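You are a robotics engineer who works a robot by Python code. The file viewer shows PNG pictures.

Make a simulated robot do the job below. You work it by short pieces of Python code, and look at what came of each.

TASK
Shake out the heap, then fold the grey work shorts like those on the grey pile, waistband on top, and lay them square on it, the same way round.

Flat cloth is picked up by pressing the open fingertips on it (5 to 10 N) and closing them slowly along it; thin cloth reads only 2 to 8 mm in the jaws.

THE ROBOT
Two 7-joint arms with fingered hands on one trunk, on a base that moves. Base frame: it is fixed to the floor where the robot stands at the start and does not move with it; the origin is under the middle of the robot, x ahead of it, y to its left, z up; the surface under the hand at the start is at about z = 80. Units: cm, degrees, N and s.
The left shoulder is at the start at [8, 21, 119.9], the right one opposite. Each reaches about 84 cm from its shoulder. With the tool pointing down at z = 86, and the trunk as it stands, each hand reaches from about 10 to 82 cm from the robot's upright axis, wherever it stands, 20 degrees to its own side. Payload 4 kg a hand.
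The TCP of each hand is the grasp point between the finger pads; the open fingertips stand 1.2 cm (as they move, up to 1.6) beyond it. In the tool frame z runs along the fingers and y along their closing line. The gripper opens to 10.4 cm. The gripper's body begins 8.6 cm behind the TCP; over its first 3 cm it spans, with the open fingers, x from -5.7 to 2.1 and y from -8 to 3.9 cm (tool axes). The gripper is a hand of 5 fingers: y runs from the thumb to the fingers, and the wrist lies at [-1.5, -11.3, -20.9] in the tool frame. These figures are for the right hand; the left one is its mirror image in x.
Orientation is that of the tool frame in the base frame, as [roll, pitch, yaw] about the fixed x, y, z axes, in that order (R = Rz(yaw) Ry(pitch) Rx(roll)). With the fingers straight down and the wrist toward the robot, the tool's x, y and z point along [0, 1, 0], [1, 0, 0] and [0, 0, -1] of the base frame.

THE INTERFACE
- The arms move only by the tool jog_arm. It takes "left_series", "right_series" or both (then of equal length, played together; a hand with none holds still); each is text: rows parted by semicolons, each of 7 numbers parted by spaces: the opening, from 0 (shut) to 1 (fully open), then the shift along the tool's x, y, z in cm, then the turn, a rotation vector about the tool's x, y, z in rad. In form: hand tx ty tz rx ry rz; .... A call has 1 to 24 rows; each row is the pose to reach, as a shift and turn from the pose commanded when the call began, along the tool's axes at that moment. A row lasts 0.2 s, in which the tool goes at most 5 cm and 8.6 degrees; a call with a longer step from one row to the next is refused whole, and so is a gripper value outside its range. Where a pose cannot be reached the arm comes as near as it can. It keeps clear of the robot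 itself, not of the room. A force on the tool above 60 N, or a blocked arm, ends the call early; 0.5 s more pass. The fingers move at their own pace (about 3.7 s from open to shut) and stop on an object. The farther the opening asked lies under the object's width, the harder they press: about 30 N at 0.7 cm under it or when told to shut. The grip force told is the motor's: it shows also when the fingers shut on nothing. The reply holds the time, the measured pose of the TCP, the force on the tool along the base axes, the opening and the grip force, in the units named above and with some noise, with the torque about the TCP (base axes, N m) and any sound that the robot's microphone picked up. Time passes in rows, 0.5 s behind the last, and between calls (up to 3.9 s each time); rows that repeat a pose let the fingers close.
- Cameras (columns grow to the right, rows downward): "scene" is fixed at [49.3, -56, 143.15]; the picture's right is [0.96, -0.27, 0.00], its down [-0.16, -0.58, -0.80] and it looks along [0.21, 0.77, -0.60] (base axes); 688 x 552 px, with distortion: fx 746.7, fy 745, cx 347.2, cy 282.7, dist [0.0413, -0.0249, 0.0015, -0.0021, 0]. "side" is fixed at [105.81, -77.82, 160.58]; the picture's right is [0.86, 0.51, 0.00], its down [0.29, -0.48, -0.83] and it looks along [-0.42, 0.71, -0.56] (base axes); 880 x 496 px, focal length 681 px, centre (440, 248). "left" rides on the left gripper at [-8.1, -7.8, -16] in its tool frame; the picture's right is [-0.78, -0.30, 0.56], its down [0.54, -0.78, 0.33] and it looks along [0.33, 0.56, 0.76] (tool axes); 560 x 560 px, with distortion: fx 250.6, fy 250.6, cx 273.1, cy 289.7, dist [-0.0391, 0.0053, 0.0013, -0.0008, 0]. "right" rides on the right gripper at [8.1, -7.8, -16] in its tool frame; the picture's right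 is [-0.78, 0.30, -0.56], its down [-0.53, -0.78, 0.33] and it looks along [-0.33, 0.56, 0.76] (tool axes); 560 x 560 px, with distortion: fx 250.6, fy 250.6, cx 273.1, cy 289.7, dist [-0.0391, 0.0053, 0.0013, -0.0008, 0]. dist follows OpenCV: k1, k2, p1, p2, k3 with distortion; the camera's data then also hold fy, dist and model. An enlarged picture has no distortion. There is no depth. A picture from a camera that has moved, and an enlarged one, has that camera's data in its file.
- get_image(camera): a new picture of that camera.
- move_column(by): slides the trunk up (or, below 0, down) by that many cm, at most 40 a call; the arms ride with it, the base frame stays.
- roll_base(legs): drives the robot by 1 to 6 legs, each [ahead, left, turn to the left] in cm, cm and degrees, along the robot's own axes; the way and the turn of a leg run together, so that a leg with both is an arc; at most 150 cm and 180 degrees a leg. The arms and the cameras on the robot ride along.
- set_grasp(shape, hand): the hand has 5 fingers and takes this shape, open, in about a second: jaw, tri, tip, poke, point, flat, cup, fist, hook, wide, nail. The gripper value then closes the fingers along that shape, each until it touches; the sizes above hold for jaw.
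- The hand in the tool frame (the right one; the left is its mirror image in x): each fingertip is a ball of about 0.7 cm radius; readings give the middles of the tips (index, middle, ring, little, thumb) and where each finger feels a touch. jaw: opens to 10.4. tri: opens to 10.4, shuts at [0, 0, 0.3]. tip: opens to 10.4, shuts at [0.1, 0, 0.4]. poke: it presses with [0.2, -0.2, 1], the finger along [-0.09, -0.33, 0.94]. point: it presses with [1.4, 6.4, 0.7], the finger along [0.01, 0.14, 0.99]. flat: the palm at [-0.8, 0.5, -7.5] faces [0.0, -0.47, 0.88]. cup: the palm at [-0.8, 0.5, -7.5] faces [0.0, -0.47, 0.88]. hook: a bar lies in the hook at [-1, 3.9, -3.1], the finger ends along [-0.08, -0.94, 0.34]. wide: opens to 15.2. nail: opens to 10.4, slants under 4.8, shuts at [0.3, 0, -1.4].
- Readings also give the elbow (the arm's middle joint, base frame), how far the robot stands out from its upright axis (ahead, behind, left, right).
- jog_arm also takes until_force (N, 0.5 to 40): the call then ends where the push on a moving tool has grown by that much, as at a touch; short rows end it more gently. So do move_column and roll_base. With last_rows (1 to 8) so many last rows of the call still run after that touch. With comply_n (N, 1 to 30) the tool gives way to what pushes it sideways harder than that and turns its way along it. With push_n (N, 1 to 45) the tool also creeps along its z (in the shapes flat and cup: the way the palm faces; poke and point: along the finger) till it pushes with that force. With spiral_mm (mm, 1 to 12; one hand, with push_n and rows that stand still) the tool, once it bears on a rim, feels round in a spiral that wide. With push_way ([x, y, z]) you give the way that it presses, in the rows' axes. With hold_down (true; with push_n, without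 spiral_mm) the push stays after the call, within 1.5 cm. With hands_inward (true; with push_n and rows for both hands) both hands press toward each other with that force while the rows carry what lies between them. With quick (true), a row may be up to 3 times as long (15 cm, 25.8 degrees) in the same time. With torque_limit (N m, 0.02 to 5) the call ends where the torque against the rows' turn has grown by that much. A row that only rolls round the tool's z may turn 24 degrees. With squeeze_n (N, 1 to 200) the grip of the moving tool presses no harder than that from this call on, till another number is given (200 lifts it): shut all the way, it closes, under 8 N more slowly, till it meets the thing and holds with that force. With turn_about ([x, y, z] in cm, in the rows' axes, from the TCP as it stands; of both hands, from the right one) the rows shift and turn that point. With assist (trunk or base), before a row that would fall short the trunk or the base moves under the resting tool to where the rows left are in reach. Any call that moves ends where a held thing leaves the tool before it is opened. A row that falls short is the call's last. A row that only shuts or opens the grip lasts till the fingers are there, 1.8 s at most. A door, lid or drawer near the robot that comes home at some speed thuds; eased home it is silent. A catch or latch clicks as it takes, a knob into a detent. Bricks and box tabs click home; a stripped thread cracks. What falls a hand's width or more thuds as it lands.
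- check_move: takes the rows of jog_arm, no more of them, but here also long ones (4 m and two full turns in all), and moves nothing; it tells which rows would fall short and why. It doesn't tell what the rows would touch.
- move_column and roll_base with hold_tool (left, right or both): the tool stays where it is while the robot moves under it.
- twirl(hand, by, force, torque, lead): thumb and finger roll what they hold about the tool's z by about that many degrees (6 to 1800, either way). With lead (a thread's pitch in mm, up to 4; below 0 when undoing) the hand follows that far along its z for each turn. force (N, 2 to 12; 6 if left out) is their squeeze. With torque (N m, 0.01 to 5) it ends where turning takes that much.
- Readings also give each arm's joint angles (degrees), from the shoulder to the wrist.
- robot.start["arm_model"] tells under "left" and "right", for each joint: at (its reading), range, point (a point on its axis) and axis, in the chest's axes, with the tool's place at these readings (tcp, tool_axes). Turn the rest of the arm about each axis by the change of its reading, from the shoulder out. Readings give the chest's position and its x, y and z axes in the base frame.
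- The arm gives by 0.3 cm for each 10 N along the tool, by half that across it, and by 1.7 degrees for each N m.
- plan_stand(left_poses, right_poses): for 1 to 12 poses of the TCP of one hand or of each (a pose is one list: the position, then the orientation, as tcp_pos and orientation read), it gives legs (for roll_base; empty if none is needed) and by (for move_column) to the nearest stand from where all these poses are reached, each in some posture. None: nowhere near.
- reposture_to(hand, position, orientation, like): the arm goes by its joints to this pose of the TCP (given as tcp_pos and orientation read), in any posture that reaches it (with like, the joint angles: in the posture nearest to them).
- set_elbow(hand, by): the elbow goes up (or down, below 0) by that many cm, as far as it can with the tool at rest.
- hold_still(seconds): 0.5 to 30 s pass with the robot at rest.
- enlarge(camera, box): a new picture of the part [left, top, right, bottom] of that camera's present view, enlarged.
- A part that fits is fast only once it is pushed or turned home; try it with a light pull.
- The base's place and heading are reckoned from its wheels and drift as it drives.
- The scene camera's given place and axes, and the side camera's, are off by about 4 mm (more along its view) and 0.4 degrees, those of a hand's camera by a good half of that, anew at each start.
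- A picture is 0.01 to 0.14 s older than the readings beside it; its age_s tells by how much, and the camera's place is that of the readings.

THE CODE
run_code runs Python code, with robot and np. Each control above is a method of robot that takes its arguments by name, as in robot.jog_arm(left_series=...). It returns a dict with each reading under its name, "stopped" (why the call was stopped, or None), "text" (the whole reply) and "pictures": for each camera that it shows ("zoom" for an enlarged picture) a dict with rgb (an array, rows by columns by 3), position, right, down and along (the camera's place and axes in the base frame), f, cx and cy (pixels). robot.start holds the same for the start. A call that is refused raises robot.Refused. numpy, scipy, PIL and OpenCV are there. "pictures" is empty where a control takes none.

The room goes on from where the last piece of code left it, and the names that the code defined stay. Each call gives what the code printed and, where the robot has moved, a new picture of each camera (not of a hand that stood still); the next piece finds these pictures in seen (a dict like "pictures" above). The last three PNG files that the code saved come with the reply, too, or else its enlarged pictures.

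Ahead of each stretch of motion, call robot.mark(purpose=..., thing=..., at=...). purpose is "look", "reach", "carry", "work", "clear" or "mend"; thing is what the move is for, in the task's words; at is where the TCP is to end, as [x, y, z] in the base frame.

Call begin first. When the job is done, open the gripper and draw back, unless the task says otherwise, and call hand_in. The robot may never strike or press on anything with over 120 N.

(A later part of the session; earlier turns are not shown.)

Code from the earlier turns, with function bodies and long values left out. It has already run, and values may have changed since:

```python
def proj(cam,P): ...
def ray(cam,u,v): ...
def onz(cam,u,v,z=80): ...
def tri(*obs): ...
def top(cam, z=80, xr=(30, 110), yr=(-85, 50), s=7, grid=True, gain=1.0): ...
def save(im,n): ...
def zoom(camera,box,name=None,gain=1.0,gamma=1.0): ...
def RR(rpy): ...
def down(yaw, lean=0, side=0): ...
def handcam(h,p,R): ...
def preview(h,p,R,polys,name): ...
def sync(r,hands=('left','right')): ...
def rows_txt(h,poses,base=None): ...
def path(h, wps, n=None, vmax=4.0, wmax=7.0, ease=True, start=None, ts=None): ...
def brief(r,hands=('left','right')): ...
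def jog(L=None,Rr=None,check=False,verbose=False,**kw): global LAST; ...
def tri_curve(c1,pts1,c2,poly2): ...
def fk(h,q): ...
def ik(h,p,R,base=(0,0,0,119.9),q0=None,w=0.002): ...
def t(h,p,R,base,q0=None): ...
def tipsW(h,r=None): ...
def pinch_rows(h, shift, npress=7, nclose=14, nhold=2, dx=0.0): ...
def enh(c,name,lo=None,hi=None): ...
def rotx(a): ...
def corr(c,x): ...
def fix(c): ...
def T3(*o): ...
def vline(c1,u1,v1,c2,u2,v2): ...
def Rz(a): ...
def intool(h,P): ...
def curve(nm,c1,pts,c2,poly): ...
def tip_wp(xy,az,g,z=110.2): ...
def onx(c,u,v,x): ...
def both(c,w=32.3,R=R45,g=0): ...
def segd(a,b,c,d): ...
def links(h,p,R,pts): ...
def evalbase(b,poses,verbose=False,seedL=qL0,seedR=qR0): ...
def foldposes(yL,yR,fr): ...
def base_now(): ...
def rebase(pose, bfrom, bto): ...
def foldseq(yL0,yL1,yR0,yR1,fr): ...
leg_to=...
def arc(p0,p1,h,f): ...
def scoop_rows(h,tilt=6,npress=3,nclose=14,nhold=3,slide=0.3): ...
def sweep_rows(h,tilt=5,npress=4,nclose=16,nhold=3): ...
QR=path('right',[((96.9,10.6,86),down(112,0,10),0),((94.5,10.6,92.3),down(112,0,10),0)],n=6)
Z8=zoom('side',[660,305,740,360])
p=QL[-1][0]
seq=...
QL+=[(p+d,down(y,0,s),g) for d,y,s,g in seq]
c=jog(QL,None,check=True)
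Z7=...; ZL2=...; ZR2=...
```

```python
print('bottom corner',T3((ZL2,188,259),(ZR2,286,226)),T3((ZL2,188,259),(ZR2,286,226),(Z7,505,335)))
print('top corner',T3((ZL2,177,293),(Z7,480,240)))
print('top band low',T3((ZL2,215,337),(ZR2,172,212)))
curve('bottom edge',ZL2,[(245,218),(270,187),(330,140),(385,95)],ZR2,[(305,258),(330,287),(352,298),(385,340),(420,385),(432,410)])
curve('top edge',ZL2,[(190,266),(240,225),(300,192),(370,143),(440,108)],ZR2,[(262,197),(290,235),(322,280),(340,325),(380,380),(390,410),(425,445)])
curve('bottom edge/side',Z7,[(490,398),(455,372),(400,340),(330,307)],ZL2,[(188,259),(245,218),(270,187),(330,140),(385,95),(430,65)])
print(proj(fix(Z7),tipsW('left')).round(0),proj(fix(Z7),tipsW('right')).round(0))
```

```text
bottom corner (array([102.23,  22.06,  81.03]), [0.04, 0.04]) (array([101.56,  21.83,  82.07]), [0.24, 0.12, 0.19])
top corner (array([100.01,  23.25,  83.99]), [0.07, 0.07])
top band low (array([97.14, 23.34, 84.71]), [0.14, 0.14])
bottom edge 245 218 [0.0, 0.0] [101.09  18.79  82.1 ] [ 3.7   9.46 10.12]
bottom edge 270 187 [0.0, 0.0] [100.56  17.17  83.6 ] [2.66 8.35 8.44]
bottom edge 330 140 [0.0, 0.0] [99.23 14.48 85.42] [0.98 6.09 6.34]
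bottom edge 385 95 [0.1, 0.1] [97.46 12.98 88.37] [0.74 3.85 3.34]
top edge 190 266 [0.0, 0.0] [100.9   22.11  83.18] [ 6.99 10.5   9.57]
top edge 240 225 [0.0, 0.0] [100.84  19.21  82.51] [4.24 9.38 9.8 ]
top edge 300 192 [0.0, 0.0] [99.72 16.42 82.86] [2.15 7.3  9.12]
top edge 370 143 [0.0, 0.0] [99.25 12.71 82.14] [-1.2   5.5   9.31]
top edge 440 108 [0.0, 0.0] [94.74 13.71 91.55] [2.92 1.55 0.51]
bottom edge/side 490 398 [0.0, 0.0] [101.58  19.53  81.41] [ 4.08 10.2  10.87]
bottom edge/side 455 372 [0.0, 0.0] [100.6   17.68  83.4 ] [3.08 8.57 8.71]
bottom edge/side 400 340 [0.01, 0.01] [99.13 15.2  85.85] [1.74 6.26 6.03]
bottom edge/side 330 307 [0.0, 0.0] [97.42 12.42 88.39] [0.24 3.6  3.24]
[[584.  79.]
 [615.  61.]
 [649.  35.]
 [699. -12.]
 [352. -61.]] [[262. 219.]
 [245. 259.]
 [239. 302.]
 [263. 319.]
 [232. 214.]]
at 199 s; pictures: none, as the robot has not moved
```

```python
QR=path('right',[((91.5,10.4,95.5),down(112,0,10),0),((87.5,10.4,98.5),down(112,0,10),0)],n=5)
QL=path('left',[((97,24,93),down(72,0,-8),0.62)],n=5)
r=jog(QL,QR)
Z7=zoom('side',[630,250,760,365],'c.png',2.4)
ZL2=zoom('left',[260,230,480,450],'a.png',1.9)
ZR2=zoom('right',[120,180,300,360],'b.png',2.4)
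```

```text
t 200.4 stopped: None
  left [97.04, 23.99, 92.6] [-179.5, 7.9, 71.9] F [1.7, -0.2, 0.6] gap 6.51 grip 0.0 q [17.1, 80.4, -65.6, 47.3, 67.8, -63.4, 10.1]
  right [87.53, 10.23, 97.88] [-179.3, -9.7, 111.5] F [2.1, -0.9, -2.6] gap 0.09 grip 29.8 q [25.8, 87.5, -74.6, 74.1, 74.8, -67.4, 29.3]
at 202 s; pictures: scene, right, left, side, c.png, a.png, b.png
```

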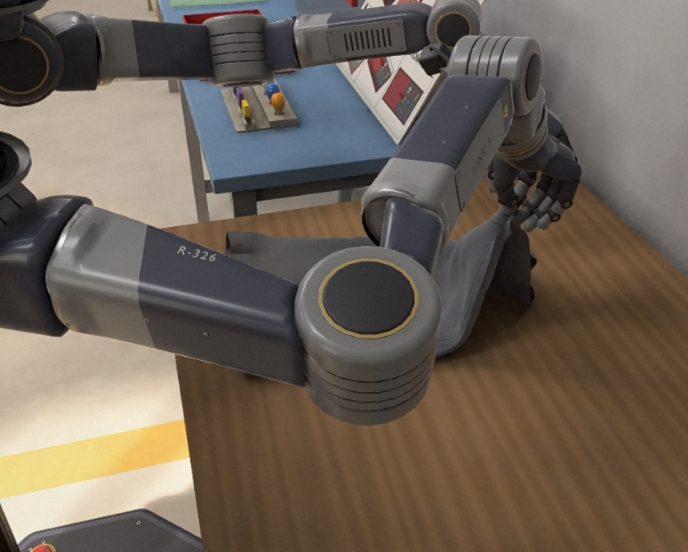

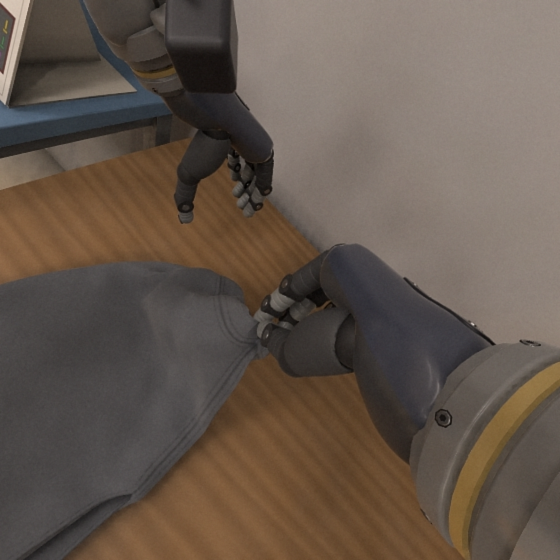

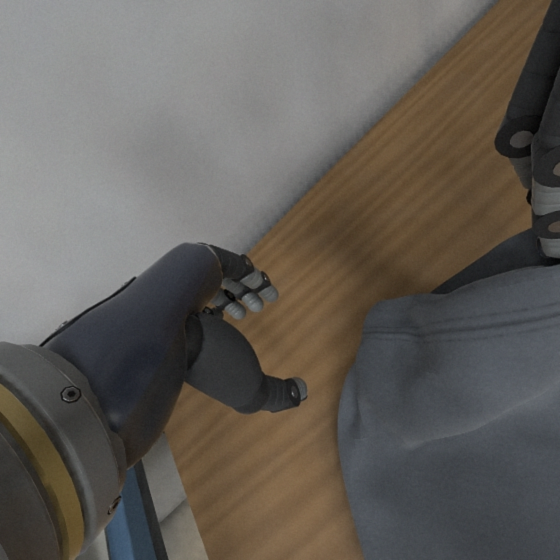

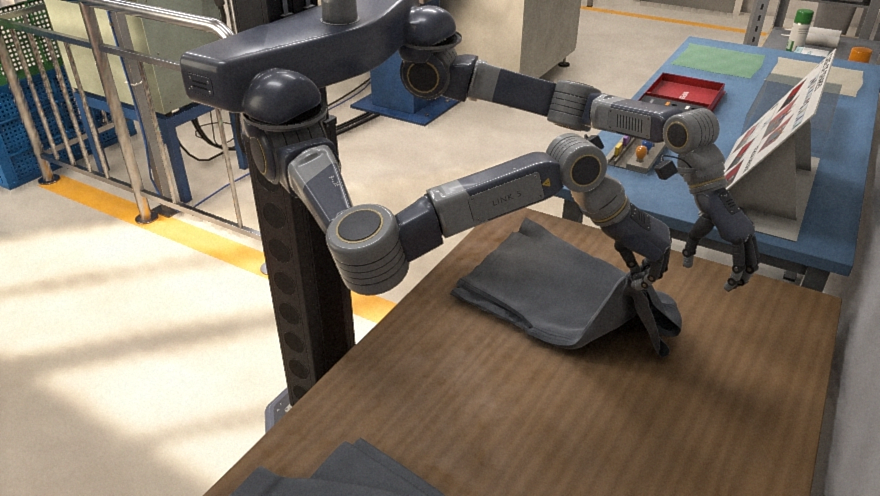

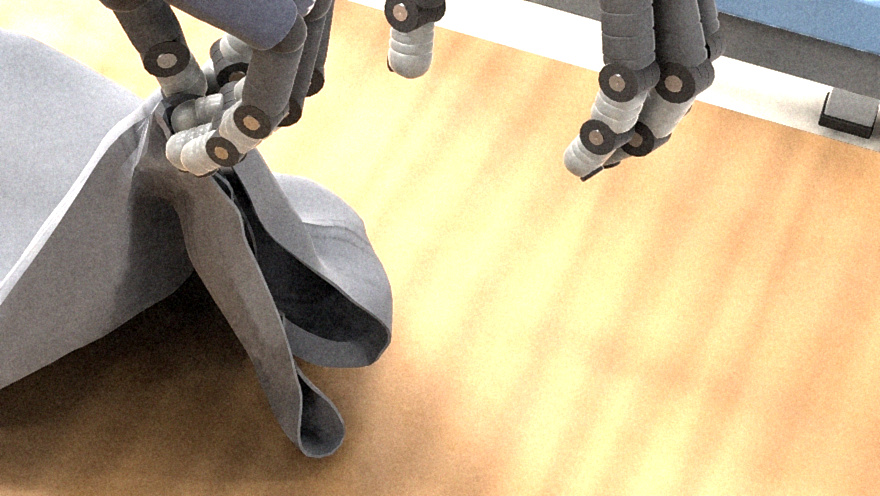

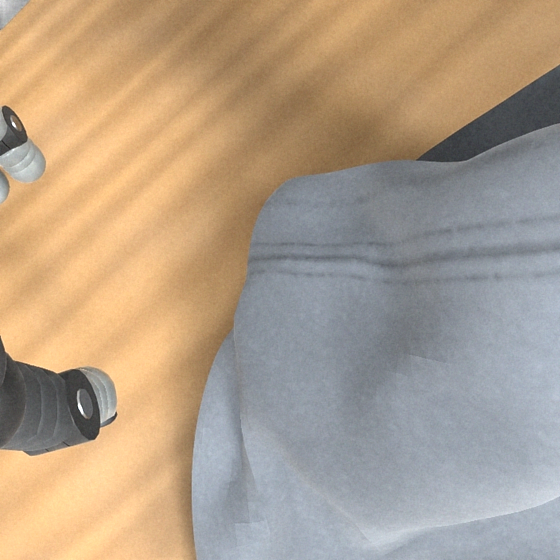

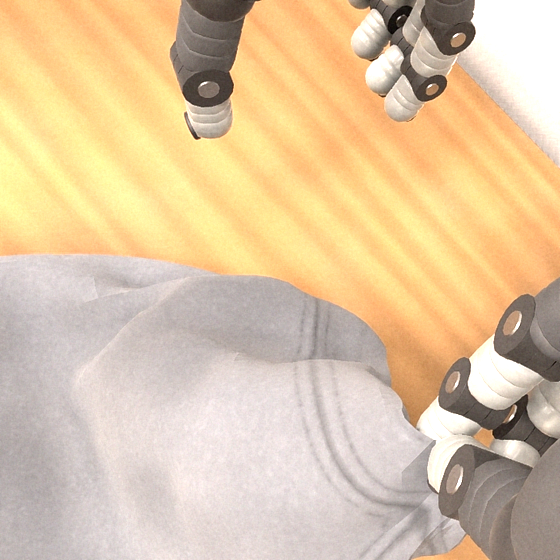

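```python
Z9=zoom('scene',[470,190,570,320],'a.png',2.6)
print(proj(fix(Z7),tipsW('left')).round(0))
for nm,o in dict(bot=[(seen['side'],663,355),(seen['scene'],531,304)],top=[(seen['side'],679,334),(seen['scene'],534,266)]).items(): print(nm,T3(*o))
print('top corner',T3((ZL2,283,183),(Z7,388,340)),'top low',T3((ZL2,250,258),(ZR2,315,297)))
```

```text
[[594. 160.]
 [616. 146.]
 [639. 127.]
 [673.  89.]
 [419.  60.]]
bot (array([93.99, 12.92, 81.25]), [0.26, 0.26])
top (array([95.35, 15.72, 84.85]), [0.13, 0.13])
top corner (array([95.79, 15.9 , 85.87]), [0.07, 0.07]) top low (array([94.54, 18.96, 86.26]), [0.05, 0.05])
at 202 s; pictures: a.png
```

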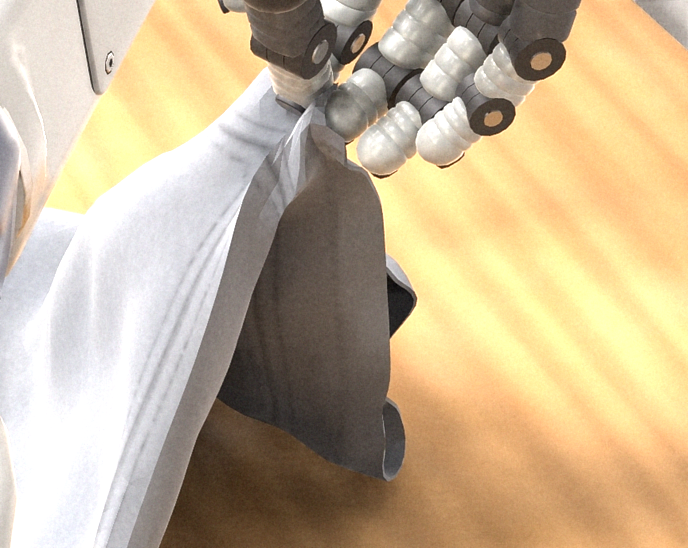

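```python
R0=down(112,0,10)
QR=path('right',[((88,5.5,97.3),R0,0),((90.5,4,94),R0,0),((93.5,6,91.5),R0,0),((94.8,9,91.2),R0,0)],n=12)
r=jog(None,QR)
Z7=zoom('side',[630,260,760,380],'c.png',2.4)
ZL2=zoom('left',[260,200,480,420],'a.png',1.9)
ZR2=zoom('right',[120,180,300,360],'b.png',2.4)
```

```text
t 204.4 stopped: None
  left [97.03, 23.99, 92.61] [-179.5, 7.9, 71.9] F [0.7, 0.0, 0.4] gap 6.51 grip 0.0 q [17.1, 80.4, -65.6, 47.4, 67.8, -63.4, 10.1]
  right [94.73, 8.74, 90.46] [-179.1, -9.7, 111.5] F [2.2, -1.5, -0.8] gap 0.09 grip 13.5 q [18.2, 81.2, -76.1, 52.0, 76.2, -58.0, 13.1]
at 205 s; pictures: scene, right, side, c.png, a.png, b.png
```

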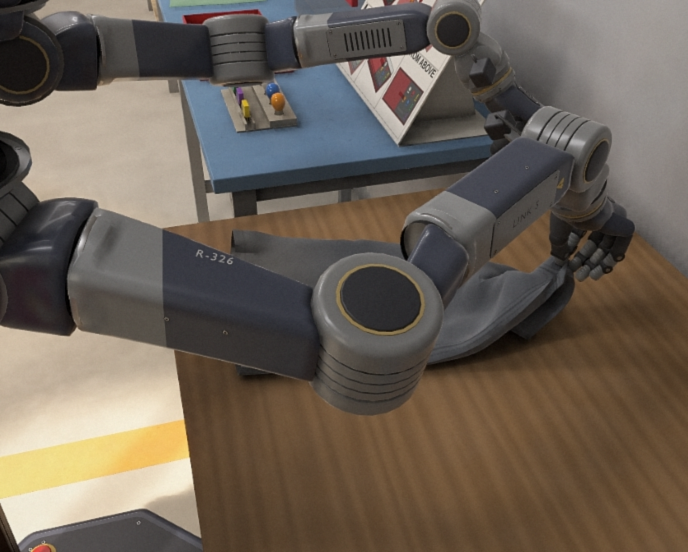

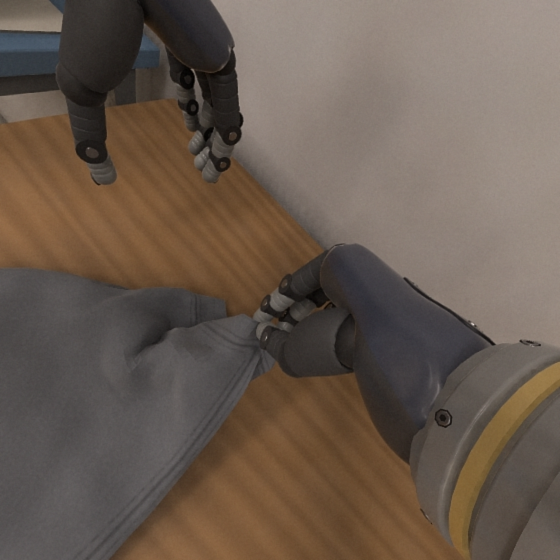

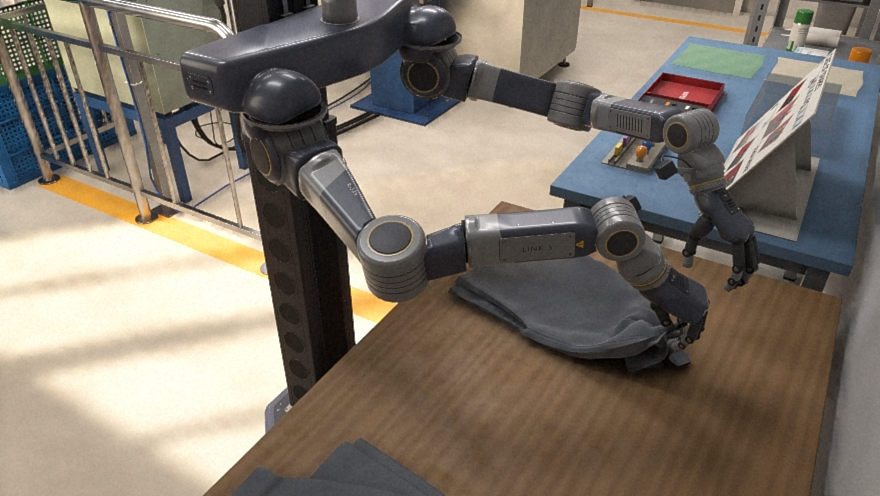

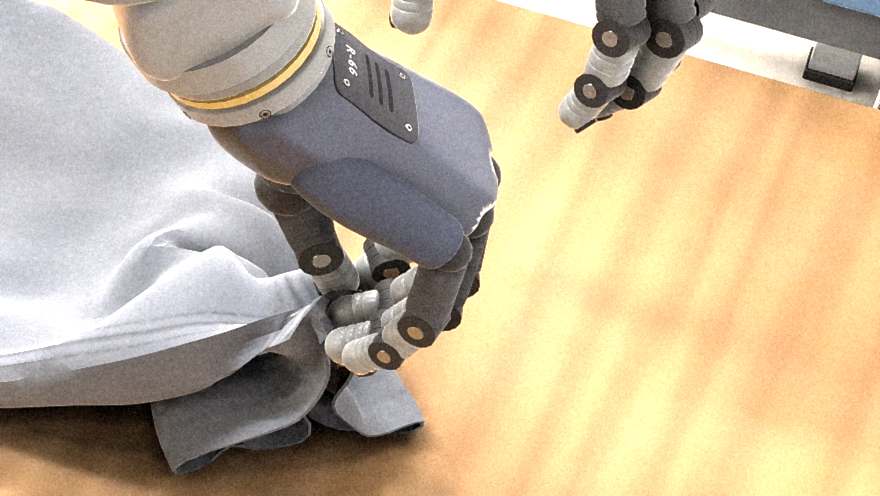

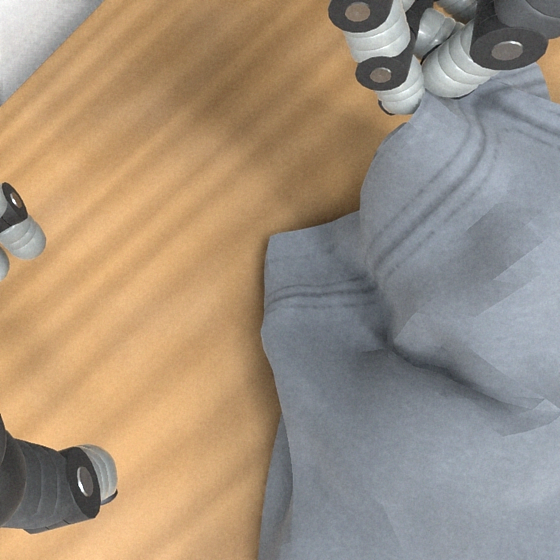

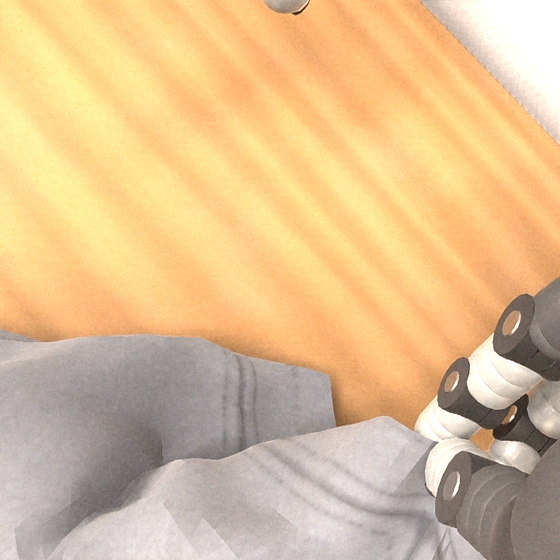

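```python
print('top corner',T3((ZL2,270,236),(ZR2,330,374)),T3((ZL2,270,236),(ZR2,330,374),(Z7,424,424)))
print('band low at side',T3((ZL2,268,300),(ZR2,243,358)))
print('bulge',T3((ZL2,262,335),(ZR2,200,338)))
print('top edge in',onz(ZL2,358,210,81.3).round(1),onz(ZR2,336,425,81.3).round(1),'seam in',onz(ZL2,375,290,81.5).round(1),onz(ZR2,238,450,81.5).round(1))
print('edge further',[onz(ZL2,u,v,82).round(1) for u,v in [(283,400),(290,500)]])
print('bottom corner',onz(fix(Z7),176,472,80.5).round(1))
```

```text
top corner (array([99.02, 14.27, 80.38]), [0.01, 0.01]) (array([98.65, 14.28, 80.99]), [0.19, 0.12, 0.22])
band low at side (array([96.75, 16.75, 80.71]), [0.02, 0.02])
bulge (array([95.75, 18.15, 81.28]), [0.07, 0.07])
top edge in [96.7 11.2 81.3] [97.3 12.5 81.3] seam in [93.8 13.7 81.5] [94.  14.1 81.5]
edge further [array([93.1, 19.6, 82. ]), array([90.3, 22.2, 82. ])]
bottom corner [90.7  7.  80.5]
at 205 s; pictures: none, as the robot has not moved
```

```python
RLc=down(55,0,0)
robot.mark(purpose='mend',thing='upper waist corner of the grey work shorts',at=[96,15.2,81.2])
QR=path('right',[((91,6,90.5),R0,0)],n=6)
QL=path('left',[((97.5,14.8,86.5),RLc,0.46)],n=6)
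c=jog(QL+[((97.5,14.1,81.1),RLc,0.46)],QR+[QR[-1]],check=True)
if 'every row is in reach' in c['text']:
    r=jog(QL,QR)
    Z7=zoom('side',[620,280,750,400],'c.png',2.4)
    ZL2=zoom('left',[220,240,420,440],'a.png',1.9)
    ZR2=zoom('right',[140,200,320,380],'b.png',2.4)
```

```text
every row is in reach
left fingertips at the last pose, as now bent (base frame): [[100.4, 11.4, 80.4], [101.4, 12.8, 80.4], [102.4, 14.1, 80.7], [103.4, 15.3, 82.0], [94.3, 16.5, 80.5]]
right fingertips at the last pose, as now bent (base frame): [[91.8, 7.1, 89.4], [91.8, 5.1, 89.4], [92.2, 3.3, 89.4], [93.0, 1.9, 90.3], [91.1, 6.2, 90.0]]
t 206.8 stopped: None
  left [97.53, 14.75, 86.16] [-179.7, 0.0, 55.2] F [2.0, -0.5, -0.1] gap 4.83 grip 0.1 q [1.5, 77.7, -67.5, 32.6, 69.1, -54.7, -7.7]
  right [90.9, 5.8, 89.84] [-179.3, -9.7, 111.6] F [0.0, 0.7, -1.1] gap 0.09 grip 13.4 q [28.1, 78.4, -77.2, 66.1, 73.1, -59.2, 17.5]
at 207 s; pictures: scene, right, left, side, c.png, a.png, b.png
```

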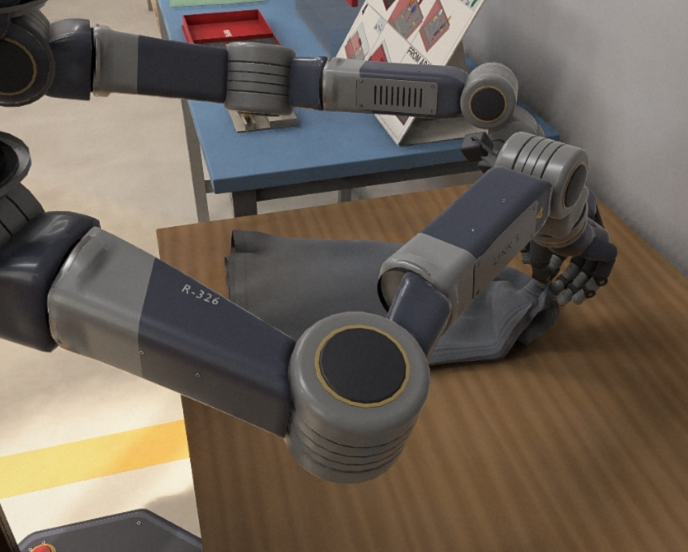

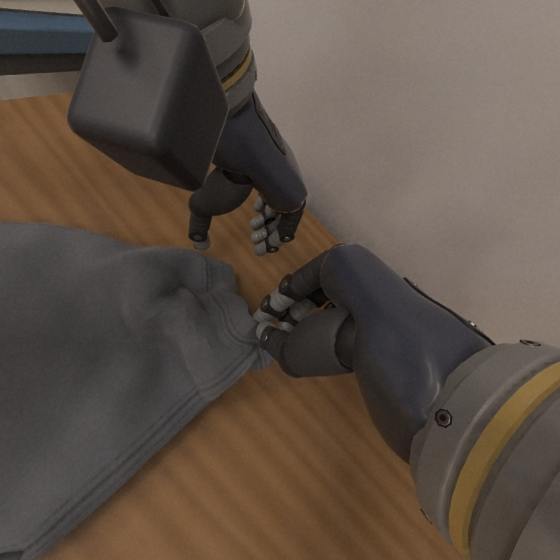

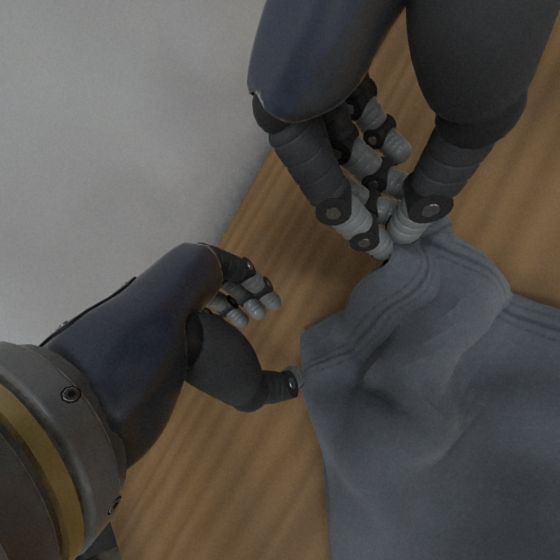

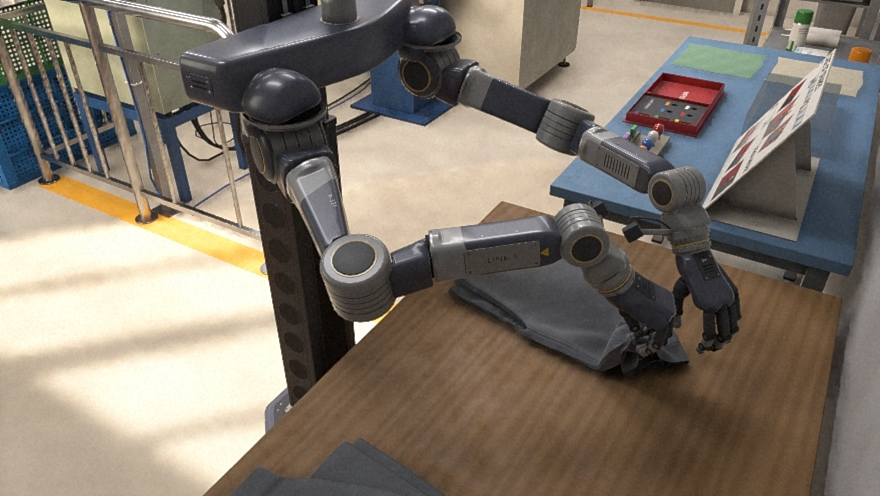

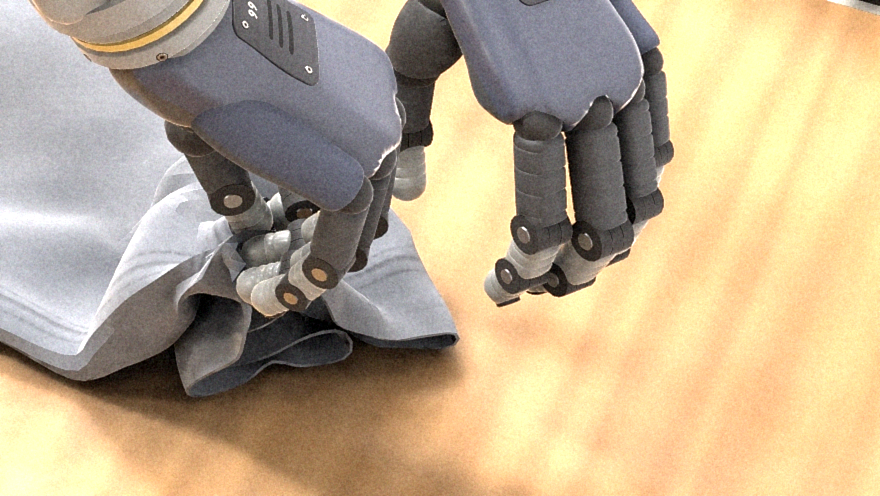

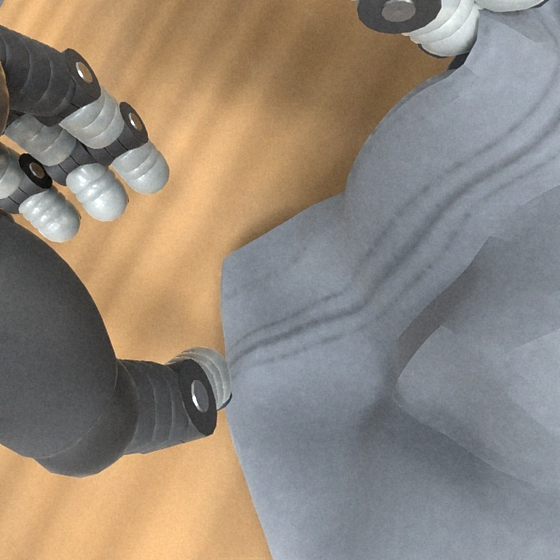

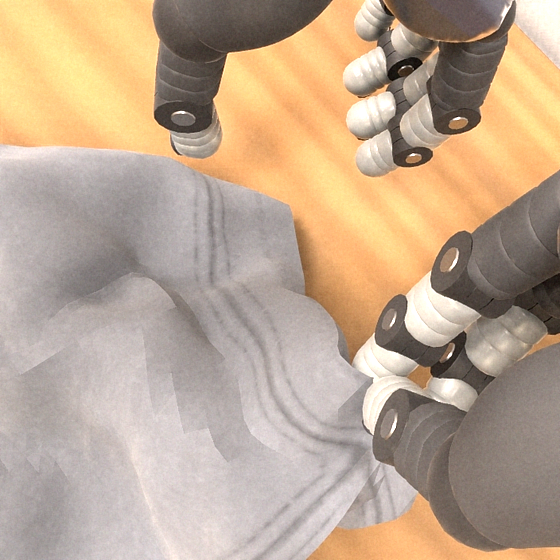

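```python
C,_=T3((ZL2,224,258),(ZR2,291,205));S_,_=T3((ZL2,230,358),(ZR2,205,174));M_,_=T3((ZL2,352,312),(ZR2,218,285));print(C,S_,M_)
th=S_+(M_-S_)*0.45;th[2]=81.7;print(th)
pT=th+RLc.apply([0,3.2,-0.3]);pT[2]=82.0
r=jog(path('left',[(pT,RLc,0.46)],n=4),None)
r=jog(scoop_rows('left',2,npress=4,nclose=12,nhold=3,slide=0.3),None,push_n=7)
print(r['left_fingertips'])
ZL2=zoom('left',[220,240,420,440],'a.png',1.9)
```

```text
[98.93 14.03 80.57] [96.26 16.57 81.92] [94.55 13.46 79.41]
[95.4905 15.1705 81.7   ]
t 208.6 stopped: None
  left [98.25, 13.36, 81.7] [-179.6, 0.0, 55.3] F [0.3, -0.6, -1.2] gap 4.83 grip 0.1 q [-4.6, 75.3, -65.5, 22.1, 69.8, -49.0, -13.2]
  right [90.91, 5.79, 89.85] [-179.3, -9.7, 111.6] F [-0.1, 1.1, -1.5] gap 0.09 grip 13.7 q [28.1, 78.4, -77.2, 66.1, 73.1, -59.2, 17.5]
t 212.9 stopped: None
  left [96.45, 14.24, 81.2] [-178.5, 0.1, 55.0] F [1.0, 0.2, 8.9] gap 0.45 grip 29.7 q [-0.2, 73.0, -66.8, 30.4, 67.0, -51.2, -8.9]
  right [90.8, 5.73, 89.96] [-179.3, -9.7, 111.6] F [0.8, 1.4, -2.9] gap 0.06 grip 13.5 q [28.0, 78.4, -77.2, 66.0, 73.2, -59.3, 17.4]
[[-0.4, 1.1, 0.36], [1.06, 0.8, 0.21], [2.79, 0.53, 0.09], [4.12, 0.65, -1.13], [-0.14, 0.15, -0.14]]
at 213 s; pictures: scene, left, side, a.png
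```

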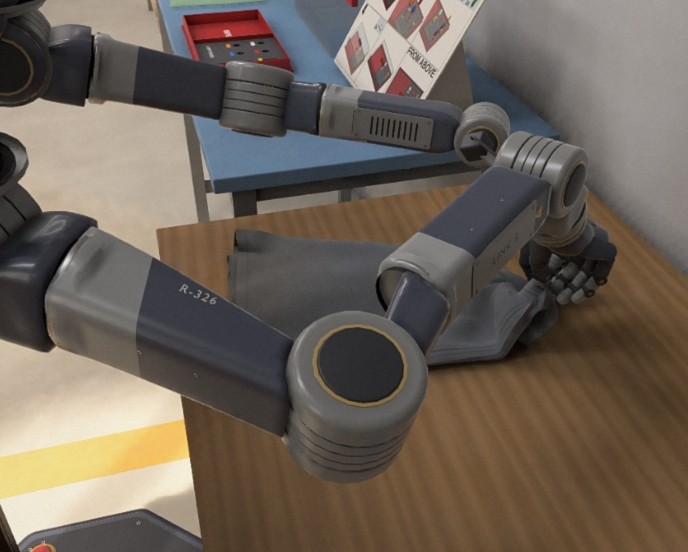

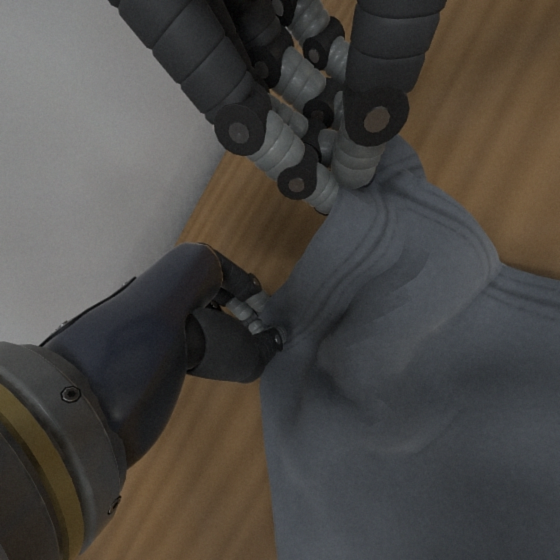

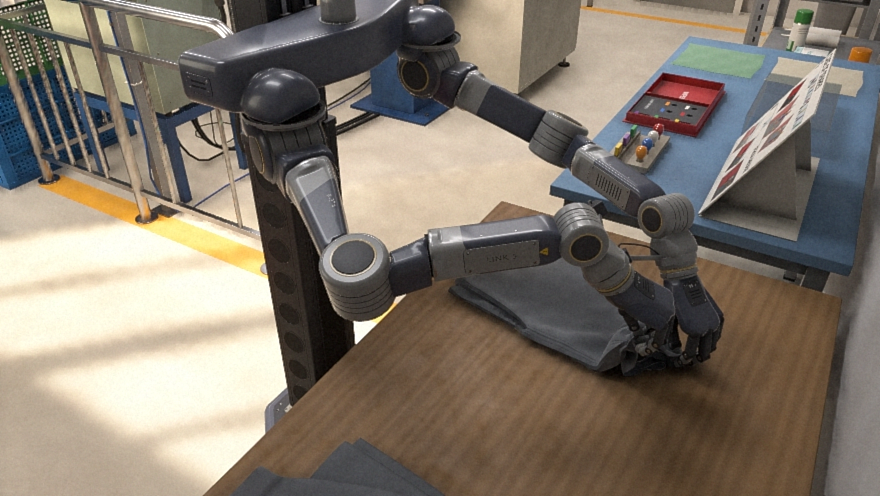

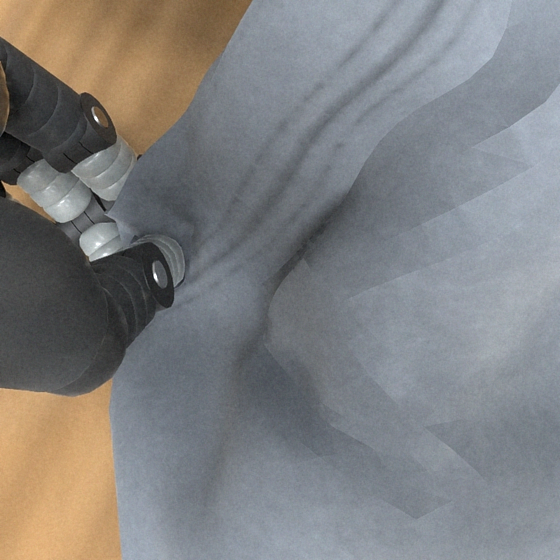

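```python
robot.mark(purpose='work',thing='grey work shorts (fold the waistband over)',at=[47,10,84])
QL=path('left',[((96,17.5,85),down(57,0,-2),0),((93.5,21,92),down(63,0,-7),0),((88,22.3,99),down(68,0,-10),0)],n=10)
QR=path('right',[((91.5,6.5,91),R0,0),((92,8.8,94),R0,0),((88,10,99.3),R0,0)],n=10,ts=[0.25,0.6,1])
c=jog(QL,QR,check=True)
if 'every row is in reach' in c['text']:
    r=jog(QL,QR)
    Z7=zoom('side',[560,220,760,390],'c.png',2.4)
    Sd=robot.get_image(camera='side')['pictures']['side']
    save(top(fix(Sd),81.5,(40,110),(-5,50),11,gain=1.7),'a.png')
```

```text
every row is in reach
left fingertips at the last pose, as now bent (base frame): [[89.0, 21.5, 98.2], [89.3, 23.1, 98.1], [89.7, 24.8, 98.0], [90.5, 26.2, 98.9], [88.2, 22.3, 98.6]]
right fingertips at the last pose, as now bent (base frame): [[88.9, 11.2, 98.2], [88.9, 9.1, 98.2], [89.3, 7.4, 98.2], [90.1, 6.0, 99.1], [88.2, 10.3, 98.8]]
t 216.2 stopped: None
  left [88.22, 22.45, 98.46] [-179.3, 9.7, 68.2] F [0.9, -0.2, 0.7] gap 0.21 grip 30.3 q [26.5, 80.0, -62.2, 73.1, 67.4, -75.5, 21.4]
  right [88.01, 9.92, 98.67] [-179.3, -9.7, 111.6] F [1.5, -0.4, -1.9] gap 0.06 grip 13.6 q [25.5, 88.3, -74.1, 72.4, 75.9, -67.8, 27.8]
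at 218 s; pictures: scene, right, left, side, c.png, a.png
```

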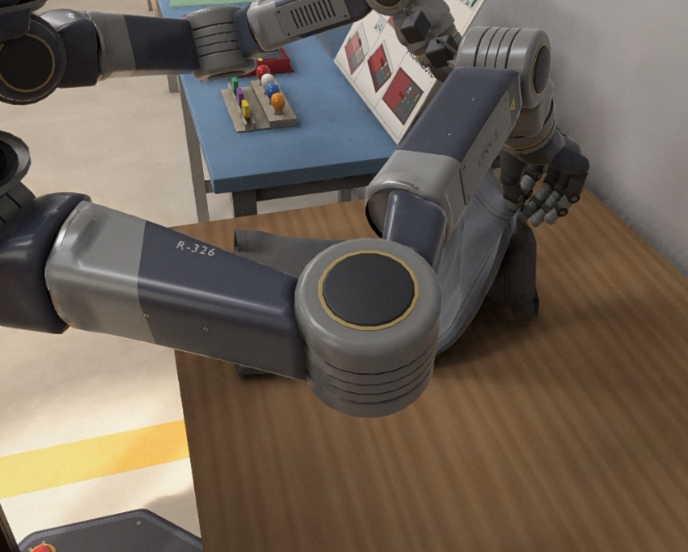

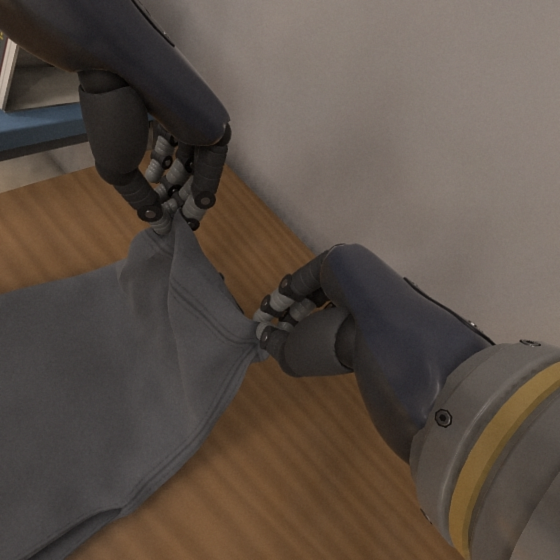

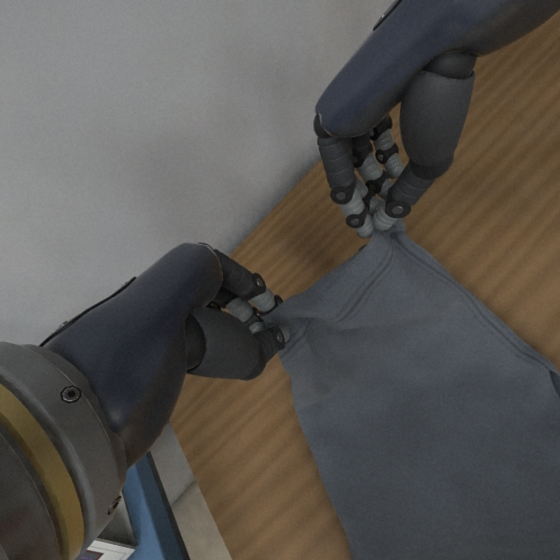

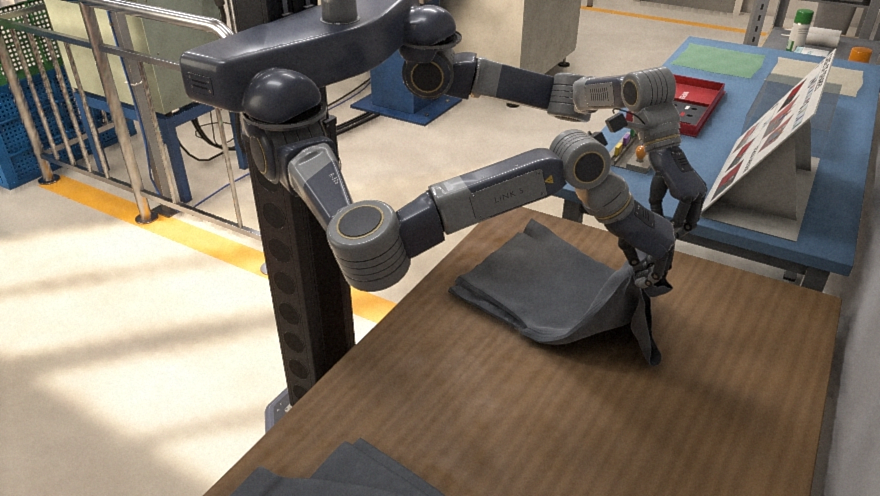

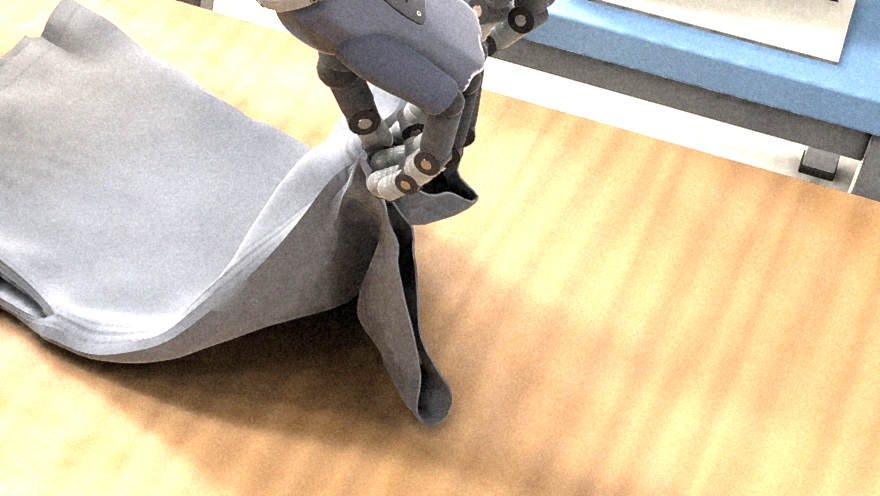

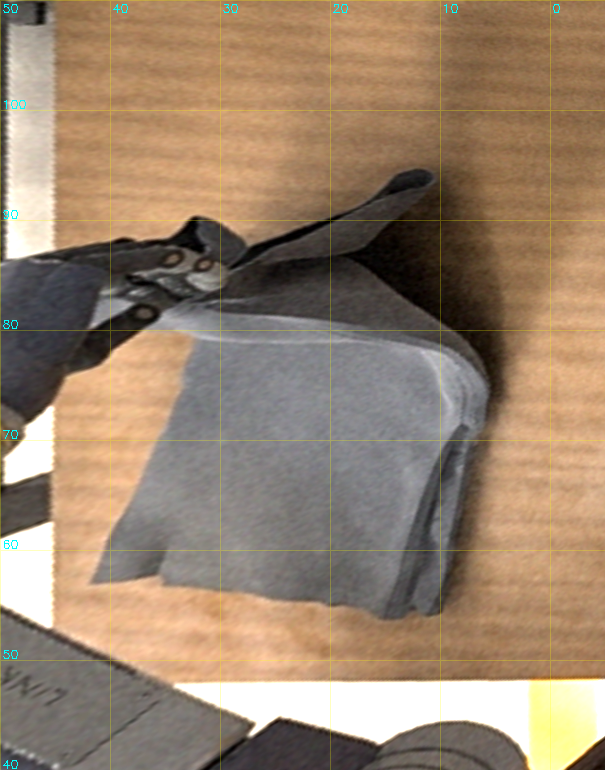

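```python
r=robot.roll_base(legs=[leg_to((4.5,16,0))]); LAST=r
sync(r); brief(r); print(r['robot x, y, heading'],r['chest position'])
Z7=zoom('side',[430,200,690,390],'c.png',2.4)
Sd=robot.get_image(camera='side')['pictures']['side']
save(top(fix(Sd),81.5,(40,100),(-5,50),11,gain=1.7),'a.png')
```

```text
t 220.5 stopped: None
  left [67.15, 24.01, 98.45] [-179.3, 9.7, 68.5] F [0.3, -1.5, 0.2] gap 0.21 grip 30.1 q [26.5, 80.0, -62.2, 73.1, 67.3, -75.5, 21.4]
  right [67.03, 11.47, 98.66] [-179.3, -9.6, 111.8] F [2.6, 0.9, -1.5] gap 0.06 grip 12.8 q [25.5, 88.3, -74.1, 72.3, 75.9, -67.8, 27.8]
[5.19, 15.75, -0.1] [5.52, 16.0, 113.01]
at 221 s; pictures: scene, right, left, side, c.png, a.png
```

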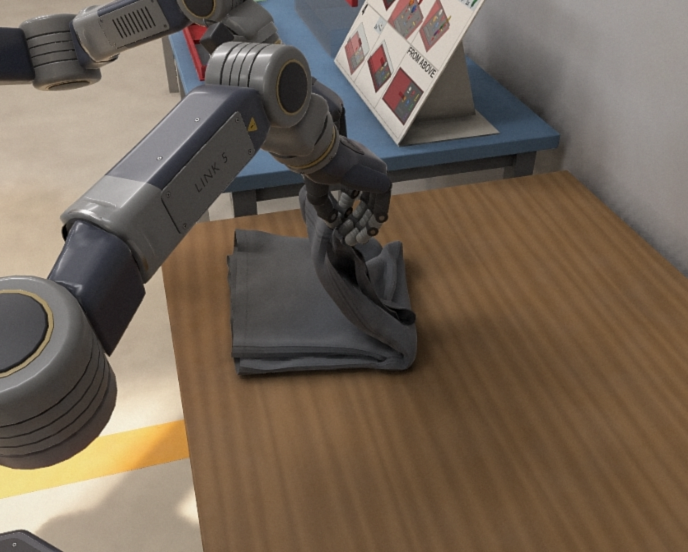

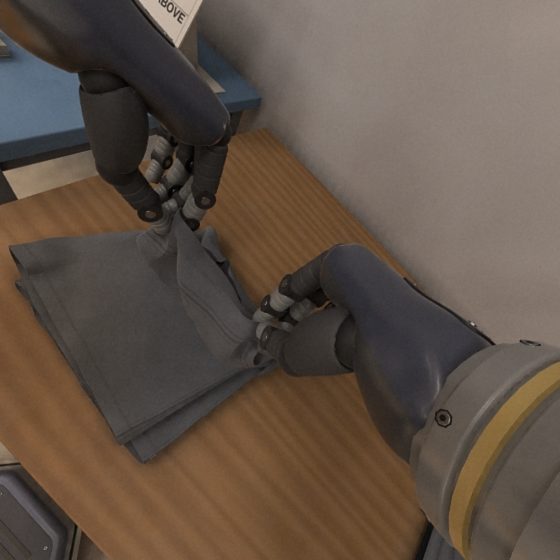

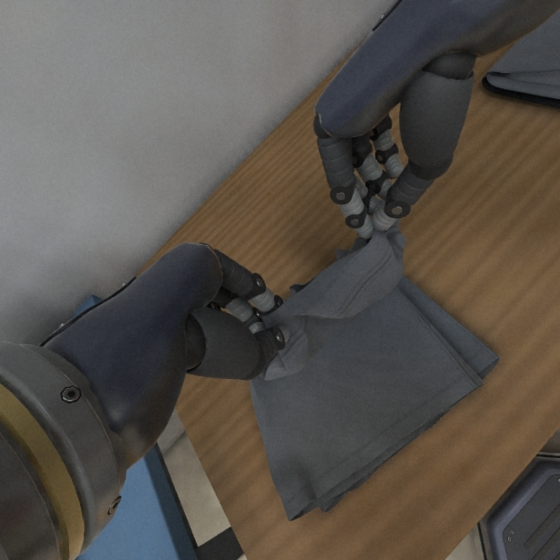

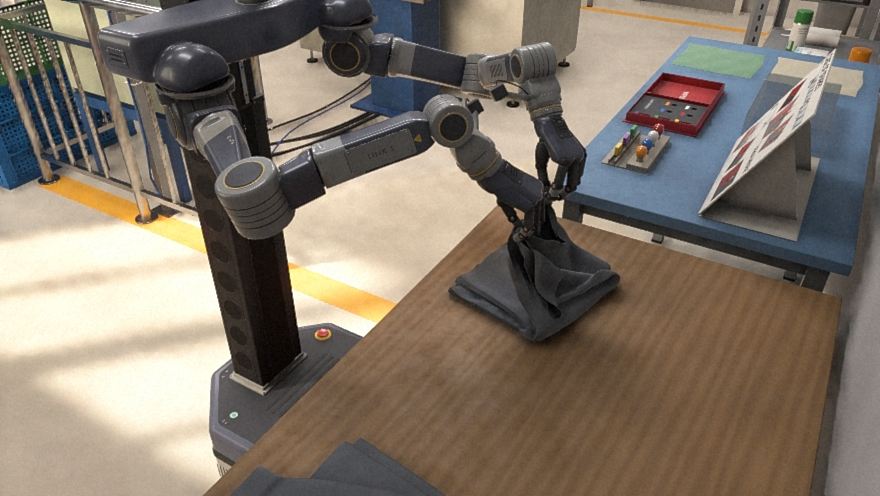

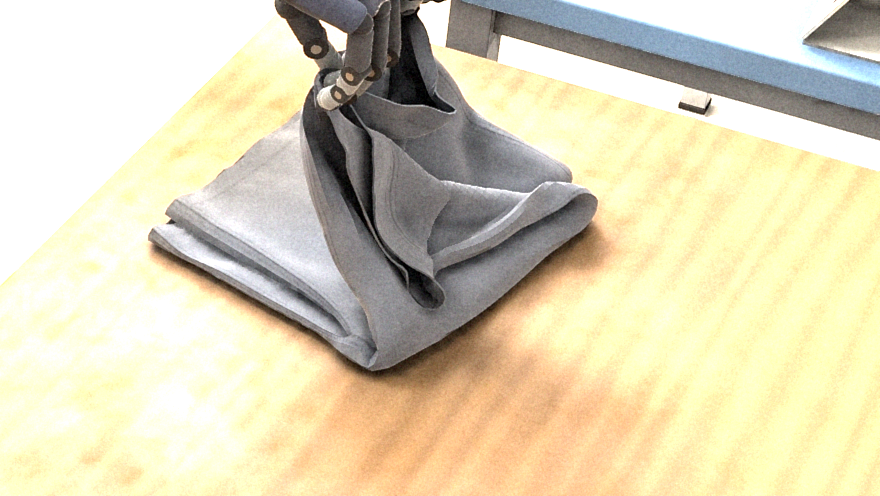

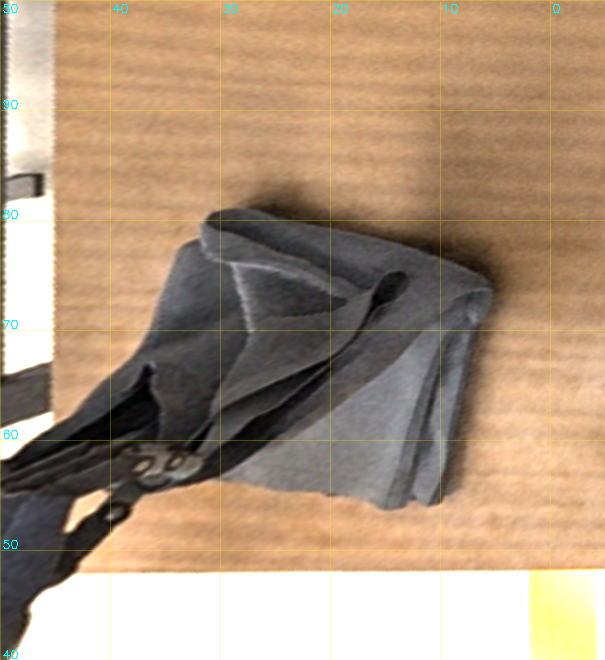

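```python
Lc=seen['left'];Rc=seen['right']
H={}
for nm,a,b in [('top outer',(290,520),(10,245)),('bot outer',(324,511),(16,283)),('top inner',(482,383),(119,444)),('bot inner',(499,358),(143,463))]:
    H[nm]=T3((Lc,*a),(Rc,*b));print(nm,H[nm])
print('fold right end',T3((seen['side'],536,342),(seen['scene'],412,367)))
print('inner corner, fixed cams',T3((seen['side'],449,291),(seen['scene'],240,375)))
ZL2=zoom('left',[230,200,430,400],'a.png',1.9)
ZR2=zoom('right',[120,170,340,390],'b.png',2.4)
```

```text
top outer (array([58.61, 38.55, 82.82]), [0.09, 0.09])
bot outer (array([56.71, 36.47, 78.63]), [0.05, 0.05])
top inner (array([54.12, 13.14, 80.12]), [0.09, 0.09])
bot inner (array([54.53,  9.8 , 80.38]), [0.04, 0.04])
fold right end (array([74.43,  5.29, 81.35]), [0.1, 0.1])
inner corner, fixed cams (array([54.33, 10.12, 81.05]), [0.27, 0.27])
at 221 s; pictures: a.png, b.png
```

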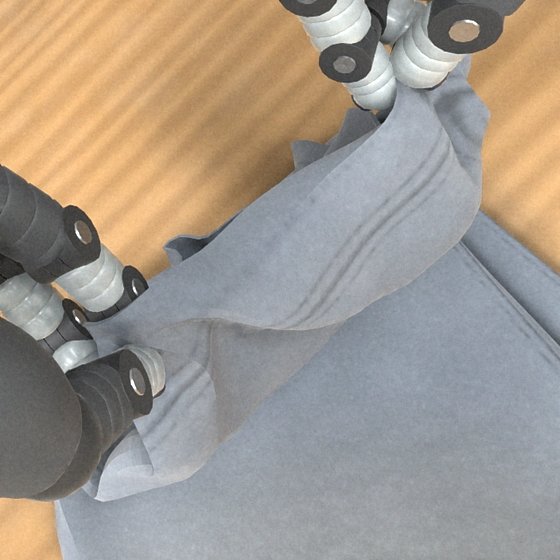

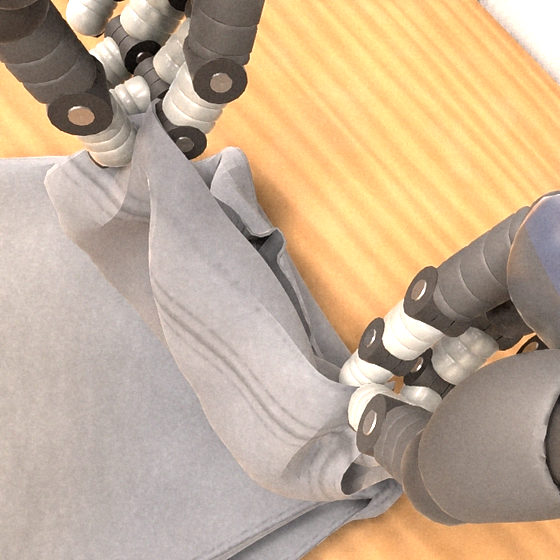

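```python
RLf=down(68,35,-8);RRf=down(98,35,8)
QL=path('left',[((60,24.3,93.5),down(68,18,-9),0),((54.5,24.2,85.3),RLf,0)],n=10)
QR=path('right',[((58,11.6,93.5),down(105,18,9),0),((51.2,11.6,85.0),RRf,0)],n=10)
c=jog(QL,QR,check=True)
if 'every row is in reach' in c['text']:
    r=jog(QL,QR)
    Z7=zoom('side',[400,200,660,390],'c.png',2.4)
    Sd=robot.get_image(camera='side')['pictures']['side']
    save(top(fix(Sd),82,(40,100),(-5,50),11,gain=1.7),'a.png')
    Sc=robot.get_image(camera='scene')['pictures']['scene']
    save(top(fix(Sc),82,(40,100),(-5,50),11,gain=1.7),'b.png')
```

```text
every row is in reach
left fingertips at the last pose, as now bent (base frame): [[55.1, 23.0, 85.5], [55.6, 25.0, 85.3], [56.0, 26.6, 85.2], [56.2, 28.2, 86.1], [54.4, 23.9, 85.4]]
right fingertips at the last pose, as now bent (base frame): [[52.3, 12.6, 85.3], [52.0, 10.6, 85.0], [52.0, 8.9, 84.8], [51.8, 7.2, 85.8], [51.3, 11.9, 85.3]]
t 223.5 stopped: None
  left [54.47, 24.22, 85.26] [145.0, 6.4, 63.2] F [2.3, 2.3, 1.3] gap 0.18 grip 29.9 q [83.0, 31.5, -107.6, 114.3, 20.4, -30.1, 17.1]
  right [51.15, 11.58, 85.01] [145.1, -6.6, 102.9] F [0.1, -0.7, 0.5] gap 0.06 grip 13.5 q [58.5, 46.1, -120.4, 120.0, -29.8, -60.6, 84.3]
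at 224 s; pictures: scene, right, left, side, c.png, a.png, b.png
```

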